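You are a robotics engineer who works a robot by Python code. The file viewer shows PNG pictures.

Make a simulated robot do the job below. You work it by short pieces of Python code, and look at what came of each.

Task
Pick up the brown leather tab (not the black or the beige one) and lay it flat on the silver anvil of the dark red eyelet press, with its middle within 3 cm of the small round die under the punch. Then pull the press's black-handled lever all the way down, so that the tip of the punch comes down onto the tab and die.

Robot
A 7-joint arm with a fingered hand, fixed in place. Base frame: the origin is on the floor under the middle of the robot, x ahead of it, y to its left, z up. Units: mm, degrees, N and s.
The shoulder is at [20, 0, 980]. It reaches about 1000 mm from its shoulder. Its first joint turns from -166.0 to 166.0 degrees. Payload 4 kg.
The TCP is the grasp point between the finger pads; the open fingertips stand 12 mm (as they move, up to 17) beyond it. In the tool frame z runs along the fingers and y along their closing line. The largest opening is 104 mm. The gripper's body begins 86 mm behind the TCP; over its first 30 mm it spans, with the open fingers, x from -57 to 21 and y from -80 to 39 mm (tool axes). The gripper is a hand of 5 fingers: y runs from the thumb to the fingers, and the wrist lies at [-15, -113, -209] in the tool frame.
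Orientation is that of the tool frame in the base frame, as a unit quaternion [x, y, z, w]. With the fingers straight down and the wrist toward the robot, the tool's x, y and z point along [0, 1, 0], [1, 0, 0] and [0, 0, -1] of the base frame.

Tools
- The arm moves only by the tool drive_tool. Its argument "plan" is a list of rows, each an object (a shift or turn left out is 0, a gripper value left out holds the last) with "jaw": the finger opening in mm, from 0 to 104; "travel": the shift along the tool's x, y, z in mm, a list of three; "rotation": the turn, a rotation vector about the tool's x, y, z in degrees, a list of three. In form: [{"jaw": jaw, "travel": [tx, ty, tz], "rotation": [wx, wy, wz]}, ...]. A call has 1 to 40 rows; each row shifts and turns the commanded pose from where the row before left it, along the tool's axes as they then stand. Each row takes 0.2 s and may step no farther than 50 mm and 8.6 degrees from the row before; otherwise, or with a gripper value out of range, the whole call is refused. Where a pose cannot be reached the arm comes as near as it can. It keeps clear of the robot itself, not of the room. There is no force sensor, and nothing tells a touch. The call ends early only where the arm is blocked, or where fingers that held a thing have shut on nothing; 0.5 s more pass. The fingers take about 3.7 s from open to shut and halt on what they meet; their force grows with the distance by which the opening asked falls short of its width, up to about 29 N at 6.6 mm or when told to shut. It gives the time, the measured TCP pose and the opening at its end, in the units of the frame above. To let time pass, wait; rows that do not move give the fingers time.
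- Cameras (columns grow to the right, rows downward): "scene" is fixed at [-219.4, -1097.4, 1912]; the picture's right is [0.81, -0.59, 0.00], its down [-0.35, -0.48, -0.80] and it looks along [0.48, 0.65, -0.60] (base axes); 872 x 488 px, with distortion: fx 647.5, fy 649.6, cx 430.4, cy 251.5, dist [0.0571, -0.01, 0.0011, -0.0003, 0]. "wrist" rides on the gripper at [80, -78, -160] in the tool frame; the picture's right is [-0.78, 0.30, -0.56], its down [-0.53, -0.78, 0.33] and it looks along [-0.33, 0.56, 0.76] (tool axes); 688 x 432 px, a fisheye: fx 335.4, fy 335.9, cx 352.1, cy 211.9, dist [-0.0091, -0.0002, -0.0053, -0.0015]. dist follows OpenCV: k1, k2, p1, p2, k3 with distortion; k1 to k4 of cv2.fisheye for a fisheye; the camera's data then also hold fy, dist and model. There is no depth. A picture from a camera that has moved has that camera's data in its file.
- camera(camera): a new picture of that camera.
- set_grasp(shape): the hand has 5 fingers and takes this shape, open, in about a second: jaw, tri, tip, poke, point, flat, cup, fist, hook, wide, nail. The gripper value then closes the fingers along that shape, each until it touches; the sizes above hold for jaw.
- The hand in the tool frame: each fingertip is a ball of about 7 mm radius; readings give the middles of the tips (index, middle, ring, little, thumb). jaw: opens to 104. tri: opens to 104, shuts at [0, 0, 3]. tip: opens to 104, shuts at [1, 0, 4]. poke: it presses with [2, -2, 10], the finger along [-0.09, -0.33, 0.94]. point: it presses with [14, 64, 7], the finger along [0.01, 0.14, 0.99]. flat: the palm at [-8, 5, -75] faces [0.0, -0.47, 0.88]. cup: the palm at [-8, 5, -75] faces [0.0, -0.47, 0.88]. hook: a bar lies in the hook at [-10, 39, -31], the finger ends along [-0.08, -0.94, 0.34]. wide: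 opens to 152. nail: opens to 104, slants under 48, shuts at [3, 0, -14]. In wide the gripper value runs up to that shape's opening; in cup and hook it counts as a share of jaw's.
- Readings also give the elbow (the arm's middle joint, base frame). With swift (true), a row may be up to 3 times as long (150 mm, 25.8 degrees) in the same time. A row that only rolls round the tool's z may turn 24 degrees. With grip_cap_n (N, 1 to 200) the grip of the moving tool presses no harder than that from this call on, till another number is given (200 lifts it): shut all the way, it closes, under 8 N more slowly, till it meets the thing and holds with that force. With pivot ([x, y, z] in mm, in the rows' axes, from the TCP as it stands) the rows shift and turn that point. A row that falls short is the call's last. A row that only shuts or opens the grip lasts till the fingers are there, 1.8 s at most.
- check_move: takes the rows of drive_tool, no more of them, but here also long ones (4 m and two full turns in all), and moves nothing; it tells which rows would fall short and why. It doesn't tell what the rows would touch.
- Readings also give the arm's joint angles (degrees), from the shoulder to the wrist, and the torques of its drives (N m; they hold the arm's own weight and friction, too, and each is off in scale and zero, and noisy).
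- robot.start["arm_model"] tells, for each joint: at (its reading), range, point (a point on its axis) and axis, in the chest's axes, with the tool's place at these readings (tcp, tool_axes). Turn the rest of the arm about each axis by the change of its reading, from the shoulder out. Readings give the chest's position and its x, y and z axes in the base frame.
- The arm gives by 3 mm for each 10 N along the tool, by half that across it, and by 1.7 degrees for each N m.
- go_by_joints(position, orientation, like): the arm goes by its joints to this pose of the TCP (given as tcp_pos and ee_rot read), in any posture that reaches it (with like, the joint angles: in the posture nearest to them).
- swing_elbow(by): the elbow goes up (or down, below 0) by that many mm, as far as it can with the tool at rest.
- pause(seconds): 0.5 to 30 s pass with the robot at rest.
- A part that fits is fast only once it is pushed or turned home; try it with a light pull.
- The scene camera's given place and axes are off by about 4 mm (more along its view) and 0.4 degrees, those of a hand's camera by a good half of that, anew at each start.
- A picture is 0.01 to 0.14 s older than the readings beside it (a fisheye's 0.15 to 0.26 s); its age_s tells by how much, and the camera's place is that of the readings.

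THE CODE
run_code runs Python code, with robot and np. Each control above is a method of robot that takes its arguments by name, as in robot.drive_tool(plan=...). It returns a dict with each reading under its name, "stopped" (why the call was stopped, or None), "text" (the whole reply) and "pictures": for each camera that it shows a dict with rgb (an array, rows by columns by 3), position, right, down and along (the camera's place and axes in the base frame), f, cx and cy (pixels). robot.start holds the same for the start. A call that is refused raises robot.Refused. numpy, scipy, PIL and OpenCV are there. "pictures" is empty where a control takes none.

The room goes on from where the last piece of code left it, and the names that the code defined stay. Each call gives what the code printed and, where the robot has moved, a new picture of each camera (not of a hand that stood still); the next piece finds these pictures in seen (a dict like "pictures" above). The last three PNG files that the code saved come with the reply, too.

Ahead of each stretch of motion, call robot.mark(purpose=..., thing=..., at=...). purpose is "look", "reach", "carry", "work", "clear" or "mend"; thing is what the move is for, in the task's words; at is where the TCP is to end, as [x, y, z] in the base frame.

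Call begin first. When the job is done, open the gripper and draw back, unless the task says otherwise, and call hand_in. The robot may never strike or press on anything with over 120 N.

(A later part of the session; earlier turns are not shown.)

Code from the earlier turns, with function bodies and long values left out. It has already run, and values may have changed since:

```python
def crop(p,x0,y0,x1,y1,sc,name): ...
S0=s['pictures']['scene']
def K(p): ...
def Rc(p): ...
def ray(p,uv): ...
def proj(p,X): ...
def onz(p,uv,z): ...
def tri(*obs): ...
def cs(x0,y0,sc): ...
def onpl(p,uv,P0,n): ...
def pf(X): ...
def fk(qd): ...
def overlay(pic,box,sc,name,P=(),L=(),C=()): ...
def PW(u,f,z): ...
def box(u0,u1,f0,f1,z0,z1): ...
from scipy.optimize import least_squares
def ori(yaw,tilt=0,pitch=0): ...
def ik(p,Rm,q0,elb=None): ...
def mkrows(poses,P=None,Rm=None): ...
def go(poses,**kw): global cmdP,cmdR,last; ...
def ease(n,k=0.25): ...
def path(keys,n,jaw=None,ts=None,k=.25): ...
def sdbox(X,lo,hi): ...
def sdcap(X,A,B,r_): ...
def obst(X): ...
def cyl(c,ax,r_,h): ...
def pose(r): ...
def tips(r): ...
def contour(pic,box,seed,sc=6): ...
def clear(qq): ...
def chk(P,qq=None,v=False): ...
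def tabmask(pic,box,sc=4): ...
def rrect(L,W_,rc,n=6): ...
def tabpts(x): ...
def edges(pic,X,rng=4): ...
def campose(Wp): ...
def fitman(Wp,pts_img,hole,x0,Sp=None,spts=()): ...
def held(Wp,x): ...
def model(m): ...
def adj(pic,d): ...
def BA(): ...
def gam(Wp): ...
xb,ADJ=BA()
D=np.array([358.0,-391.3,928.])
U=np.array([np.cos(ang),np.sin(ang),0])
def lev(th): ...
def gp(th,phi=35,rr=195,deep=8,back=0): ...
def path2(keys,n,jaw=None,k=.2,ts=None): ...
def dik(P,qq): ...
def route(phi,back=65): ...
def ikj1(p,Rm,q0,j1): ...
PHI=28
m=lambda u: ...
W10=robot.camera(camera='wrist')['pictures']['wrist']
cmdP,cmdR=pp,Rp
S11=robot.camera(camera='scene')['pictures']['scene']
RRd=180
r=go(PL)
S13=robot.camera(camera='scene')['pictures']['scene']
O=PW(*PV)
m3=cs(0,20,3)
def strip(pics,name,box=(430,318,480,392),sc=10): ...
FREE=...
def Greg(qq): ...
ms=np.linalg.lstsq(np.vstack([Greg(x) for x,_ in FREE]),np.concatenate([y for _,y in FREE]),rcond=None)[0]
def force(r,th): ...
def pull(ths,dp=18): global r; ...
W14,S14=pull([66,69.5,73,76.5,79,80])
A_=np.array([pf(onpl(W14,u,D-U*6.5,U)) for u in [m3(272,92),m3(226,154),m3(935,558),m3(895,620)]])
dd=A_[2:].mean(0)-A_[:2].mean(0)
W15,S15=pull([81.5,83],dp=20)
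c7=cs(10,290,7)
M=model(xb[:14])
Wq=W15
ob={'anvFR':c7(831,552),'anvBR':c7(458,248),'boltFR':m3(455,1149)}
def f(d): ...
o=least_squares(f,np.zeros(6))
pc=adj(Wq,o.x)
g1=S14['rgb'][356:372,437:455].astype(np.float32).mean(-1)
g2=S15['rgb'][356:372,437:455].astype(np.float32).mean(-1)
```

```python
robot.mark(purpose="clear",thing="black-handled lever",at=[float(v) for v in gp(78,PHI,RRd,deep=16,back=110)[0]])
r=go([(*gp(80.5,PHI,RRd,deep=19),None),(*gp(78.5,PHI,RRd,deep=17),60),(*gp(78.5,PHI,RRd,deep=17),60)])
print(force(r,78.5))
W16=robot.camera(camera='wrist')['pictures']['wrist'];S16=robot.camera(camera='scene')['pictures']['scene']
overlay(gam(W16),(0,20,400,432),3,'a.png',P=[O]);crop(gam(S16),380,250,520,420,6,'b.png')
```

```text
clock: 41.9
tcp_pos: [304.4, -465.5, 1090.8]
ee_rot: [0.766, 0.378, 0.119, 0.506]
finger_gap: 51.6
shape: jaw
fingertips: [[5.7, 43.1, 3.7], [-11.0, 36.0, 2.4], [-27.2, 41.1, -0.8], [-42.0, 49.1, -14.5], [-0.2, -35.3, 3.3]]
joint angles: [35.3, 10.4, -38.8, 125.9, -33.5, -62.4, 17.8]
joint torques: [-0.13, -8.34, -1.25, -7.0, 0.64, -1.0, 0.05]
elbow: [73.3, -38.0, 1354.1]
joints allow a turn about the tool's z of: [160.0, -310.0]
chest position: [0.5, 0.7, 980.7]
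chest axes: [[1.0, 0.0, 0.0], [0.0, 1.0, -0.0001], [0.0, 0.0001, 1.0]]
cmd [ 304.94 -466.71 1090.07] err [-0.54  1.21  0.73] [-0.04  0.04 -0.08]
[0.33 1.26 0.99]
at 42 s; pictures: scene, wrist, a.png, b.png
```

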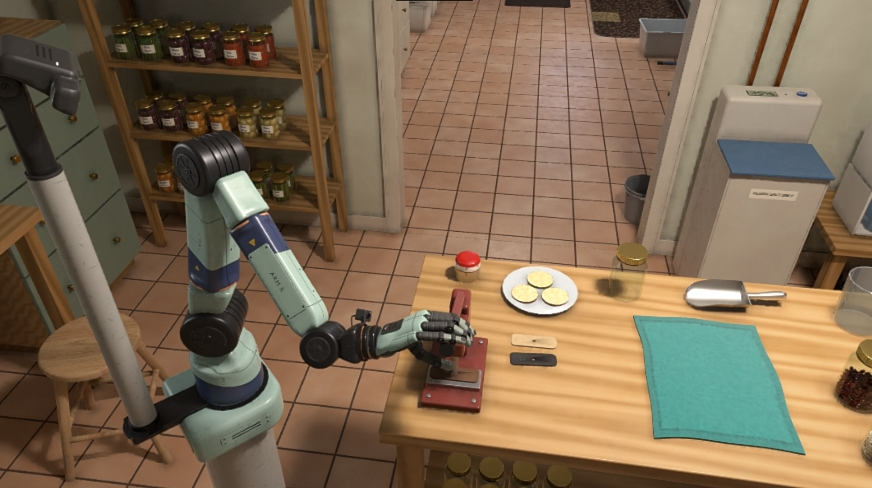

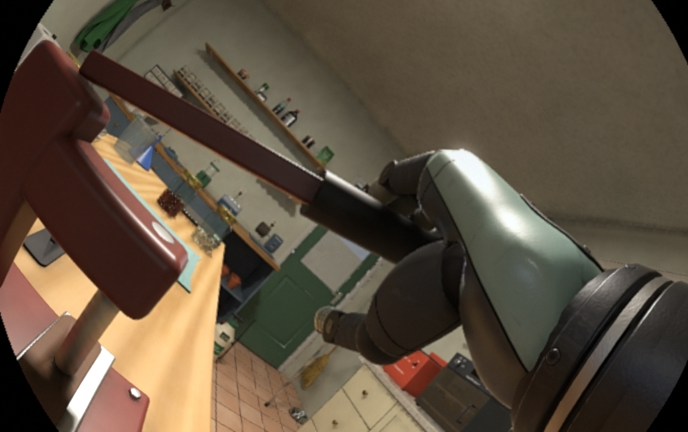

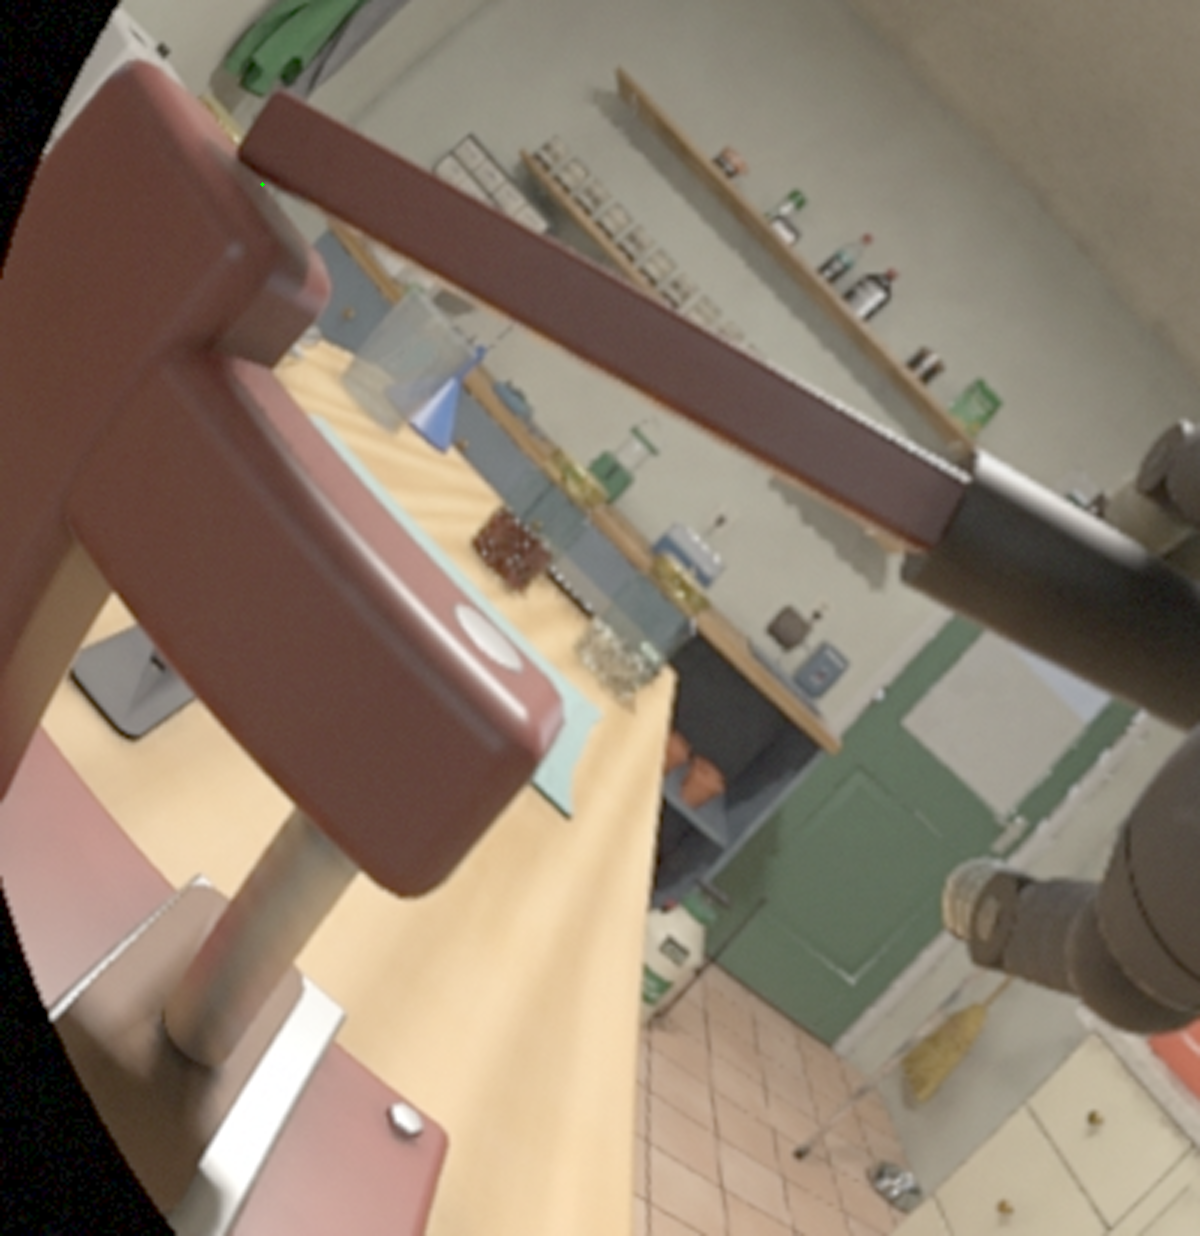

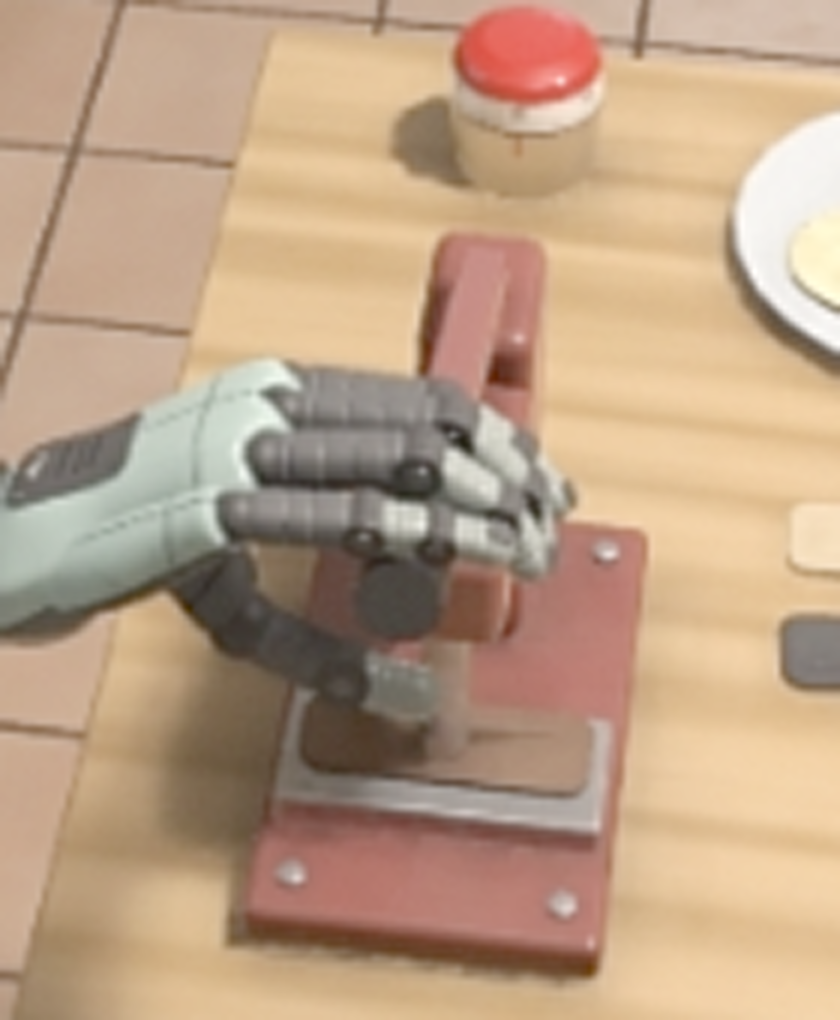

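```python
r=go([(*gp(th,PHI,RRd,deep=17),90) for th in (76.5,73,69,65)])
print(force(r,65))
W17=robot.camera(camera='wrist')['pictures']['wrist'];S17=robot.camera(camera='scene')['pictures']['scene']
crop(gam(S17),380,250,520,420,6,'b.png')
```

```text
clock: 43.4
tcp_pos: [313.4, -457.7, 1130.8]
ee_rot: [0.728, 0.426, 0.023, 0.536]
finger_gap: 89.7
shape: jaw
fingertips: [[5.6, 51.3, 3.8], [-11.1, 51.8, 3.5], [-27.6, 52.7, -0.5], [-41.8, 51.1, -16.5], [0.5, -52.1, 3.1]]
joint angles: [31.8, 3.0, -38.5, 123.7, -37.2, -52.9, 5.9]
joint torques: [0.64, -6.33, -0.98, -8.22, 0.5, -0.94, 0.11]
elbow: [38.7, -11.7, 1358.8]
joints allow a turn about the tool's z of: [190.0, -140.0]
chest position: [0.5, 0.6, 980.7]
chest axes: [[1.0, 0.0, 0.0], [0.0, 1.0, 0.0], [0.0, 0.0, 1.0]]
cmd [ 312.98 -458.53 1130.84] err [ 0.42  0.83 -0.04] [-0.07 -0.08 -0.02]
[0.86 1.95 2.81]
at 44 s; pictures: scene, wrist, b.png
```

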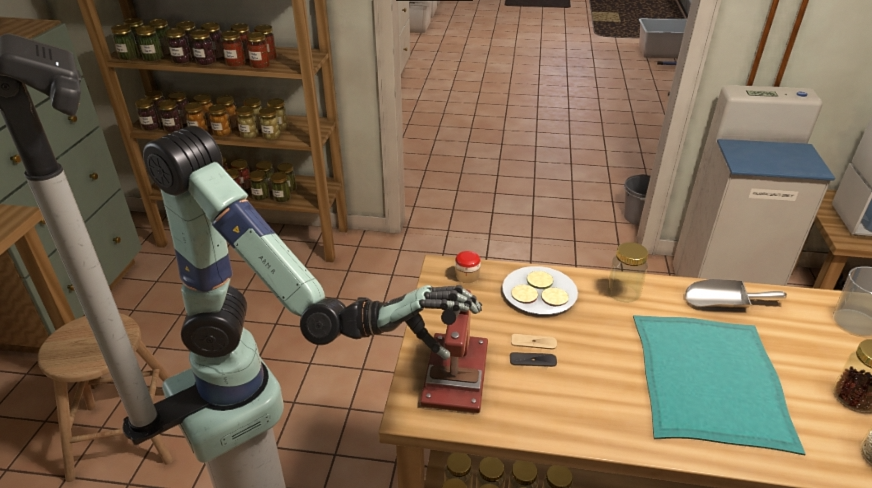

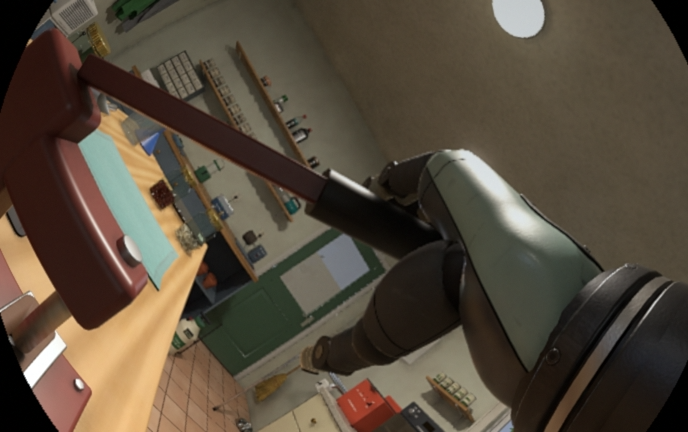

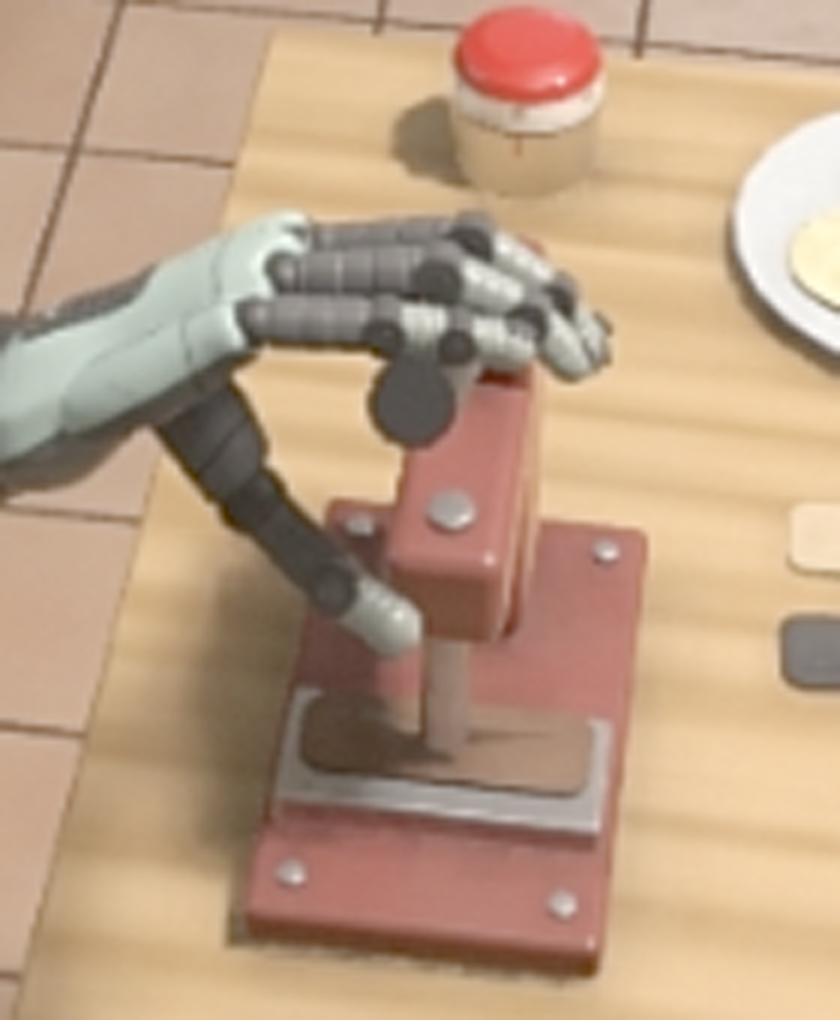

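```python
PR=[(*gp(65+(21-65)*u,PHI,RRd,deep=17),100) for u in ease(9,.2)]+[(*gp(21,PHI,RRd,deep=17,back=125*u),104) for u in ease(6,.3)]
chk(PR[-1:]);ck=robot.check_move(plan=mkrows(PR))['text'];print(ck);assert 'every row' in ck
robot.mark(purpose="clear",thing="black-handled lever",at=[float(v) for v in PR[-1][0]])
r=go(PR)
S18=robot.camera(camera='scene')['pictures']['scene']
crop(S18,405,280,505,420,8,'a.png');strip([S0,S18],'b.png',box=(380,190,600,470),sc=3)
```

```text
{'fore': ('handle', 308), 'wrist': ('handle', 282), 'flange': ('handle', 199), 'cam': ('handle', 232), 'hand': ('handle', 126)} [ 54. -31.  10. 128. -42. -14. -23.] 219.68191162917776 44.0
every row is in reach
fingertips at the last pose, as now bent (base frame): [[389.0, -264.0, 1258.0], [385.0, -268.0, 1274.0], [380.0, -268.0, 1290.0], [369.0, -258.0, 1306.0], [292.0, -291.0, 1231.0]]
clock: 47.0
tcp_pos: [340.2, -274.8, 1245.9]
ee_rot: [0.541, 0.539, -0.284, 0.58]
finger_gap: 99.0
shape: jaw
fingertips: [[6.8, 57.3, 3.5], [-10.8, 60.1, 3.9], [-27.4, 58.9, 0.5], [-42.8, 55.5, -18.6], [0.1, -58.9, 1.4]]
joint angles: [40.0, -30.5, 1.4, 127.8, -13.1, -11.1, -55.5]
joint torques: [-0.21, 0.05, -0.76, -10.6, 0.14, -1.34, 0.14]
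elbow: [-128.8, 123.1, 1309.5]
joints allow a turn about the tool's z of: [290.0, -10.0]
chest position: [0.5, 0.6, 980.7]
chest axes: [[1.0, 0.0, 0.0], [0.0, 1.0, 0.0], [0.0, 0.0, 1.0]]
cmd [ 338.93 -274.66 1248.21] err [ 1.27 -0.14 -2.31] [ 0.24 -0.21  0.34]
at 47 s; pictures: scene, wrist, a.png, b.png
```

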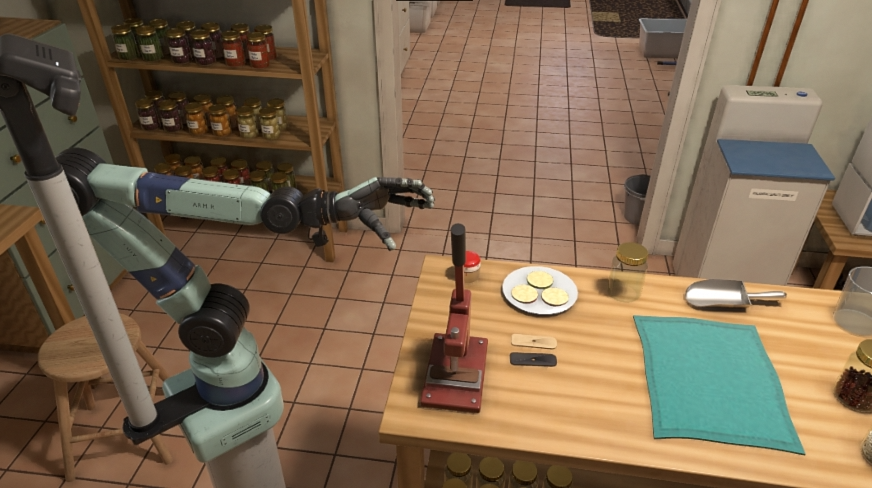

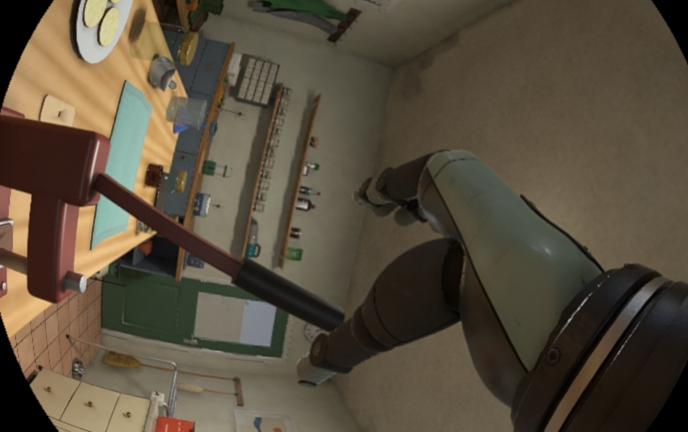

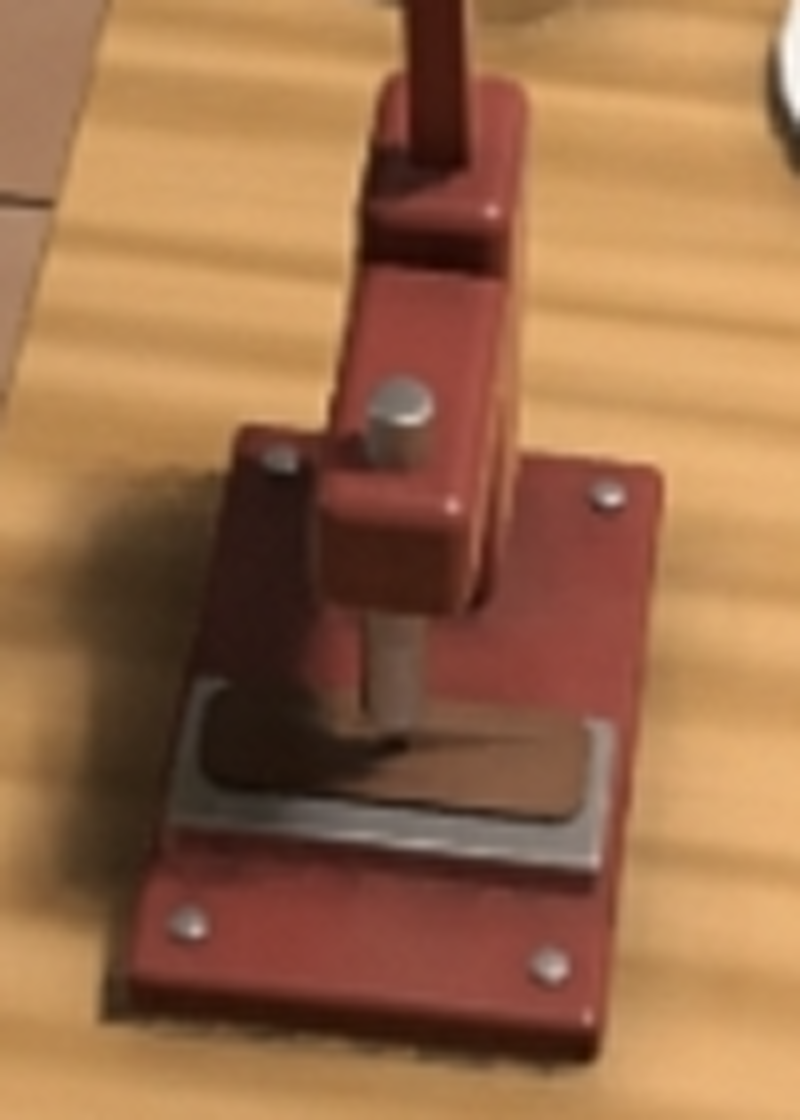

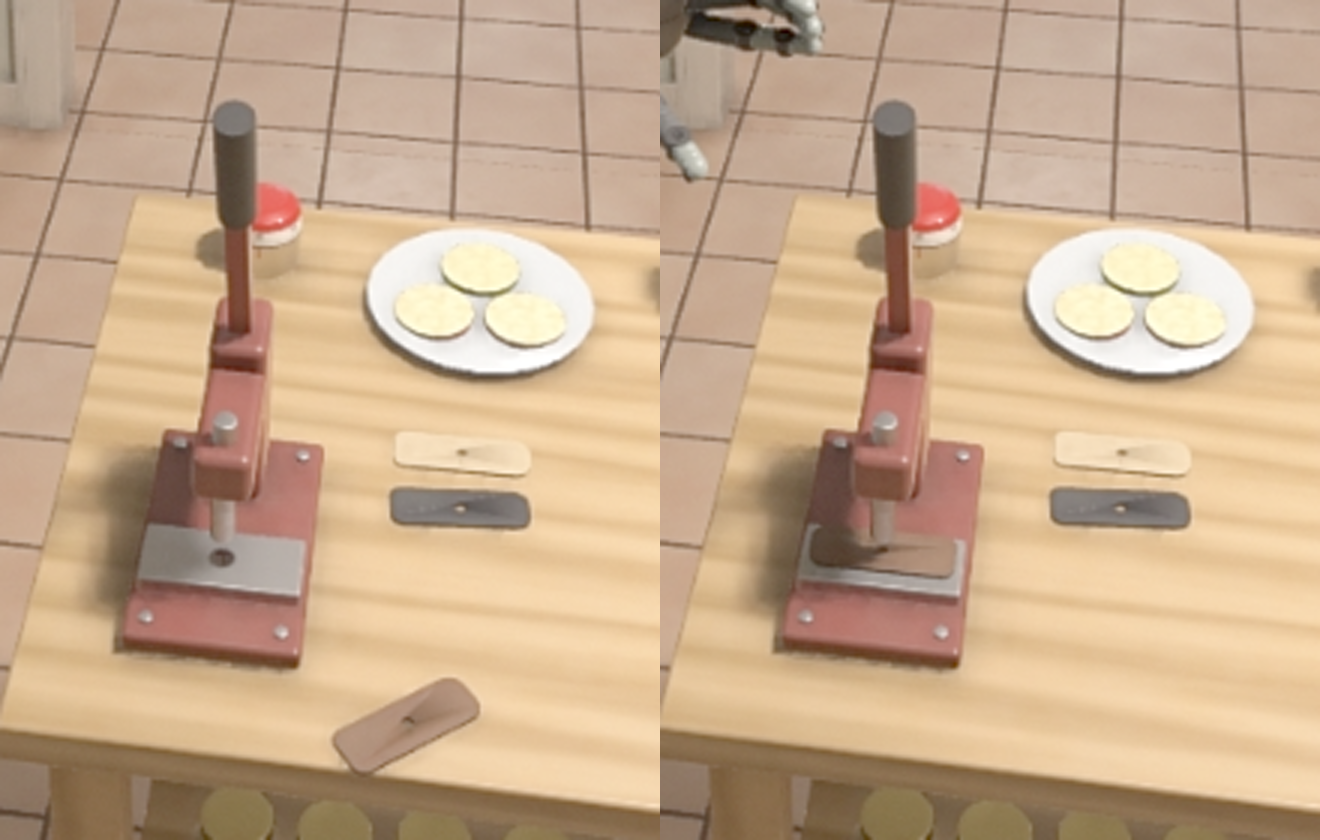

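Request:
hand_in()

```text
Handed in.
```

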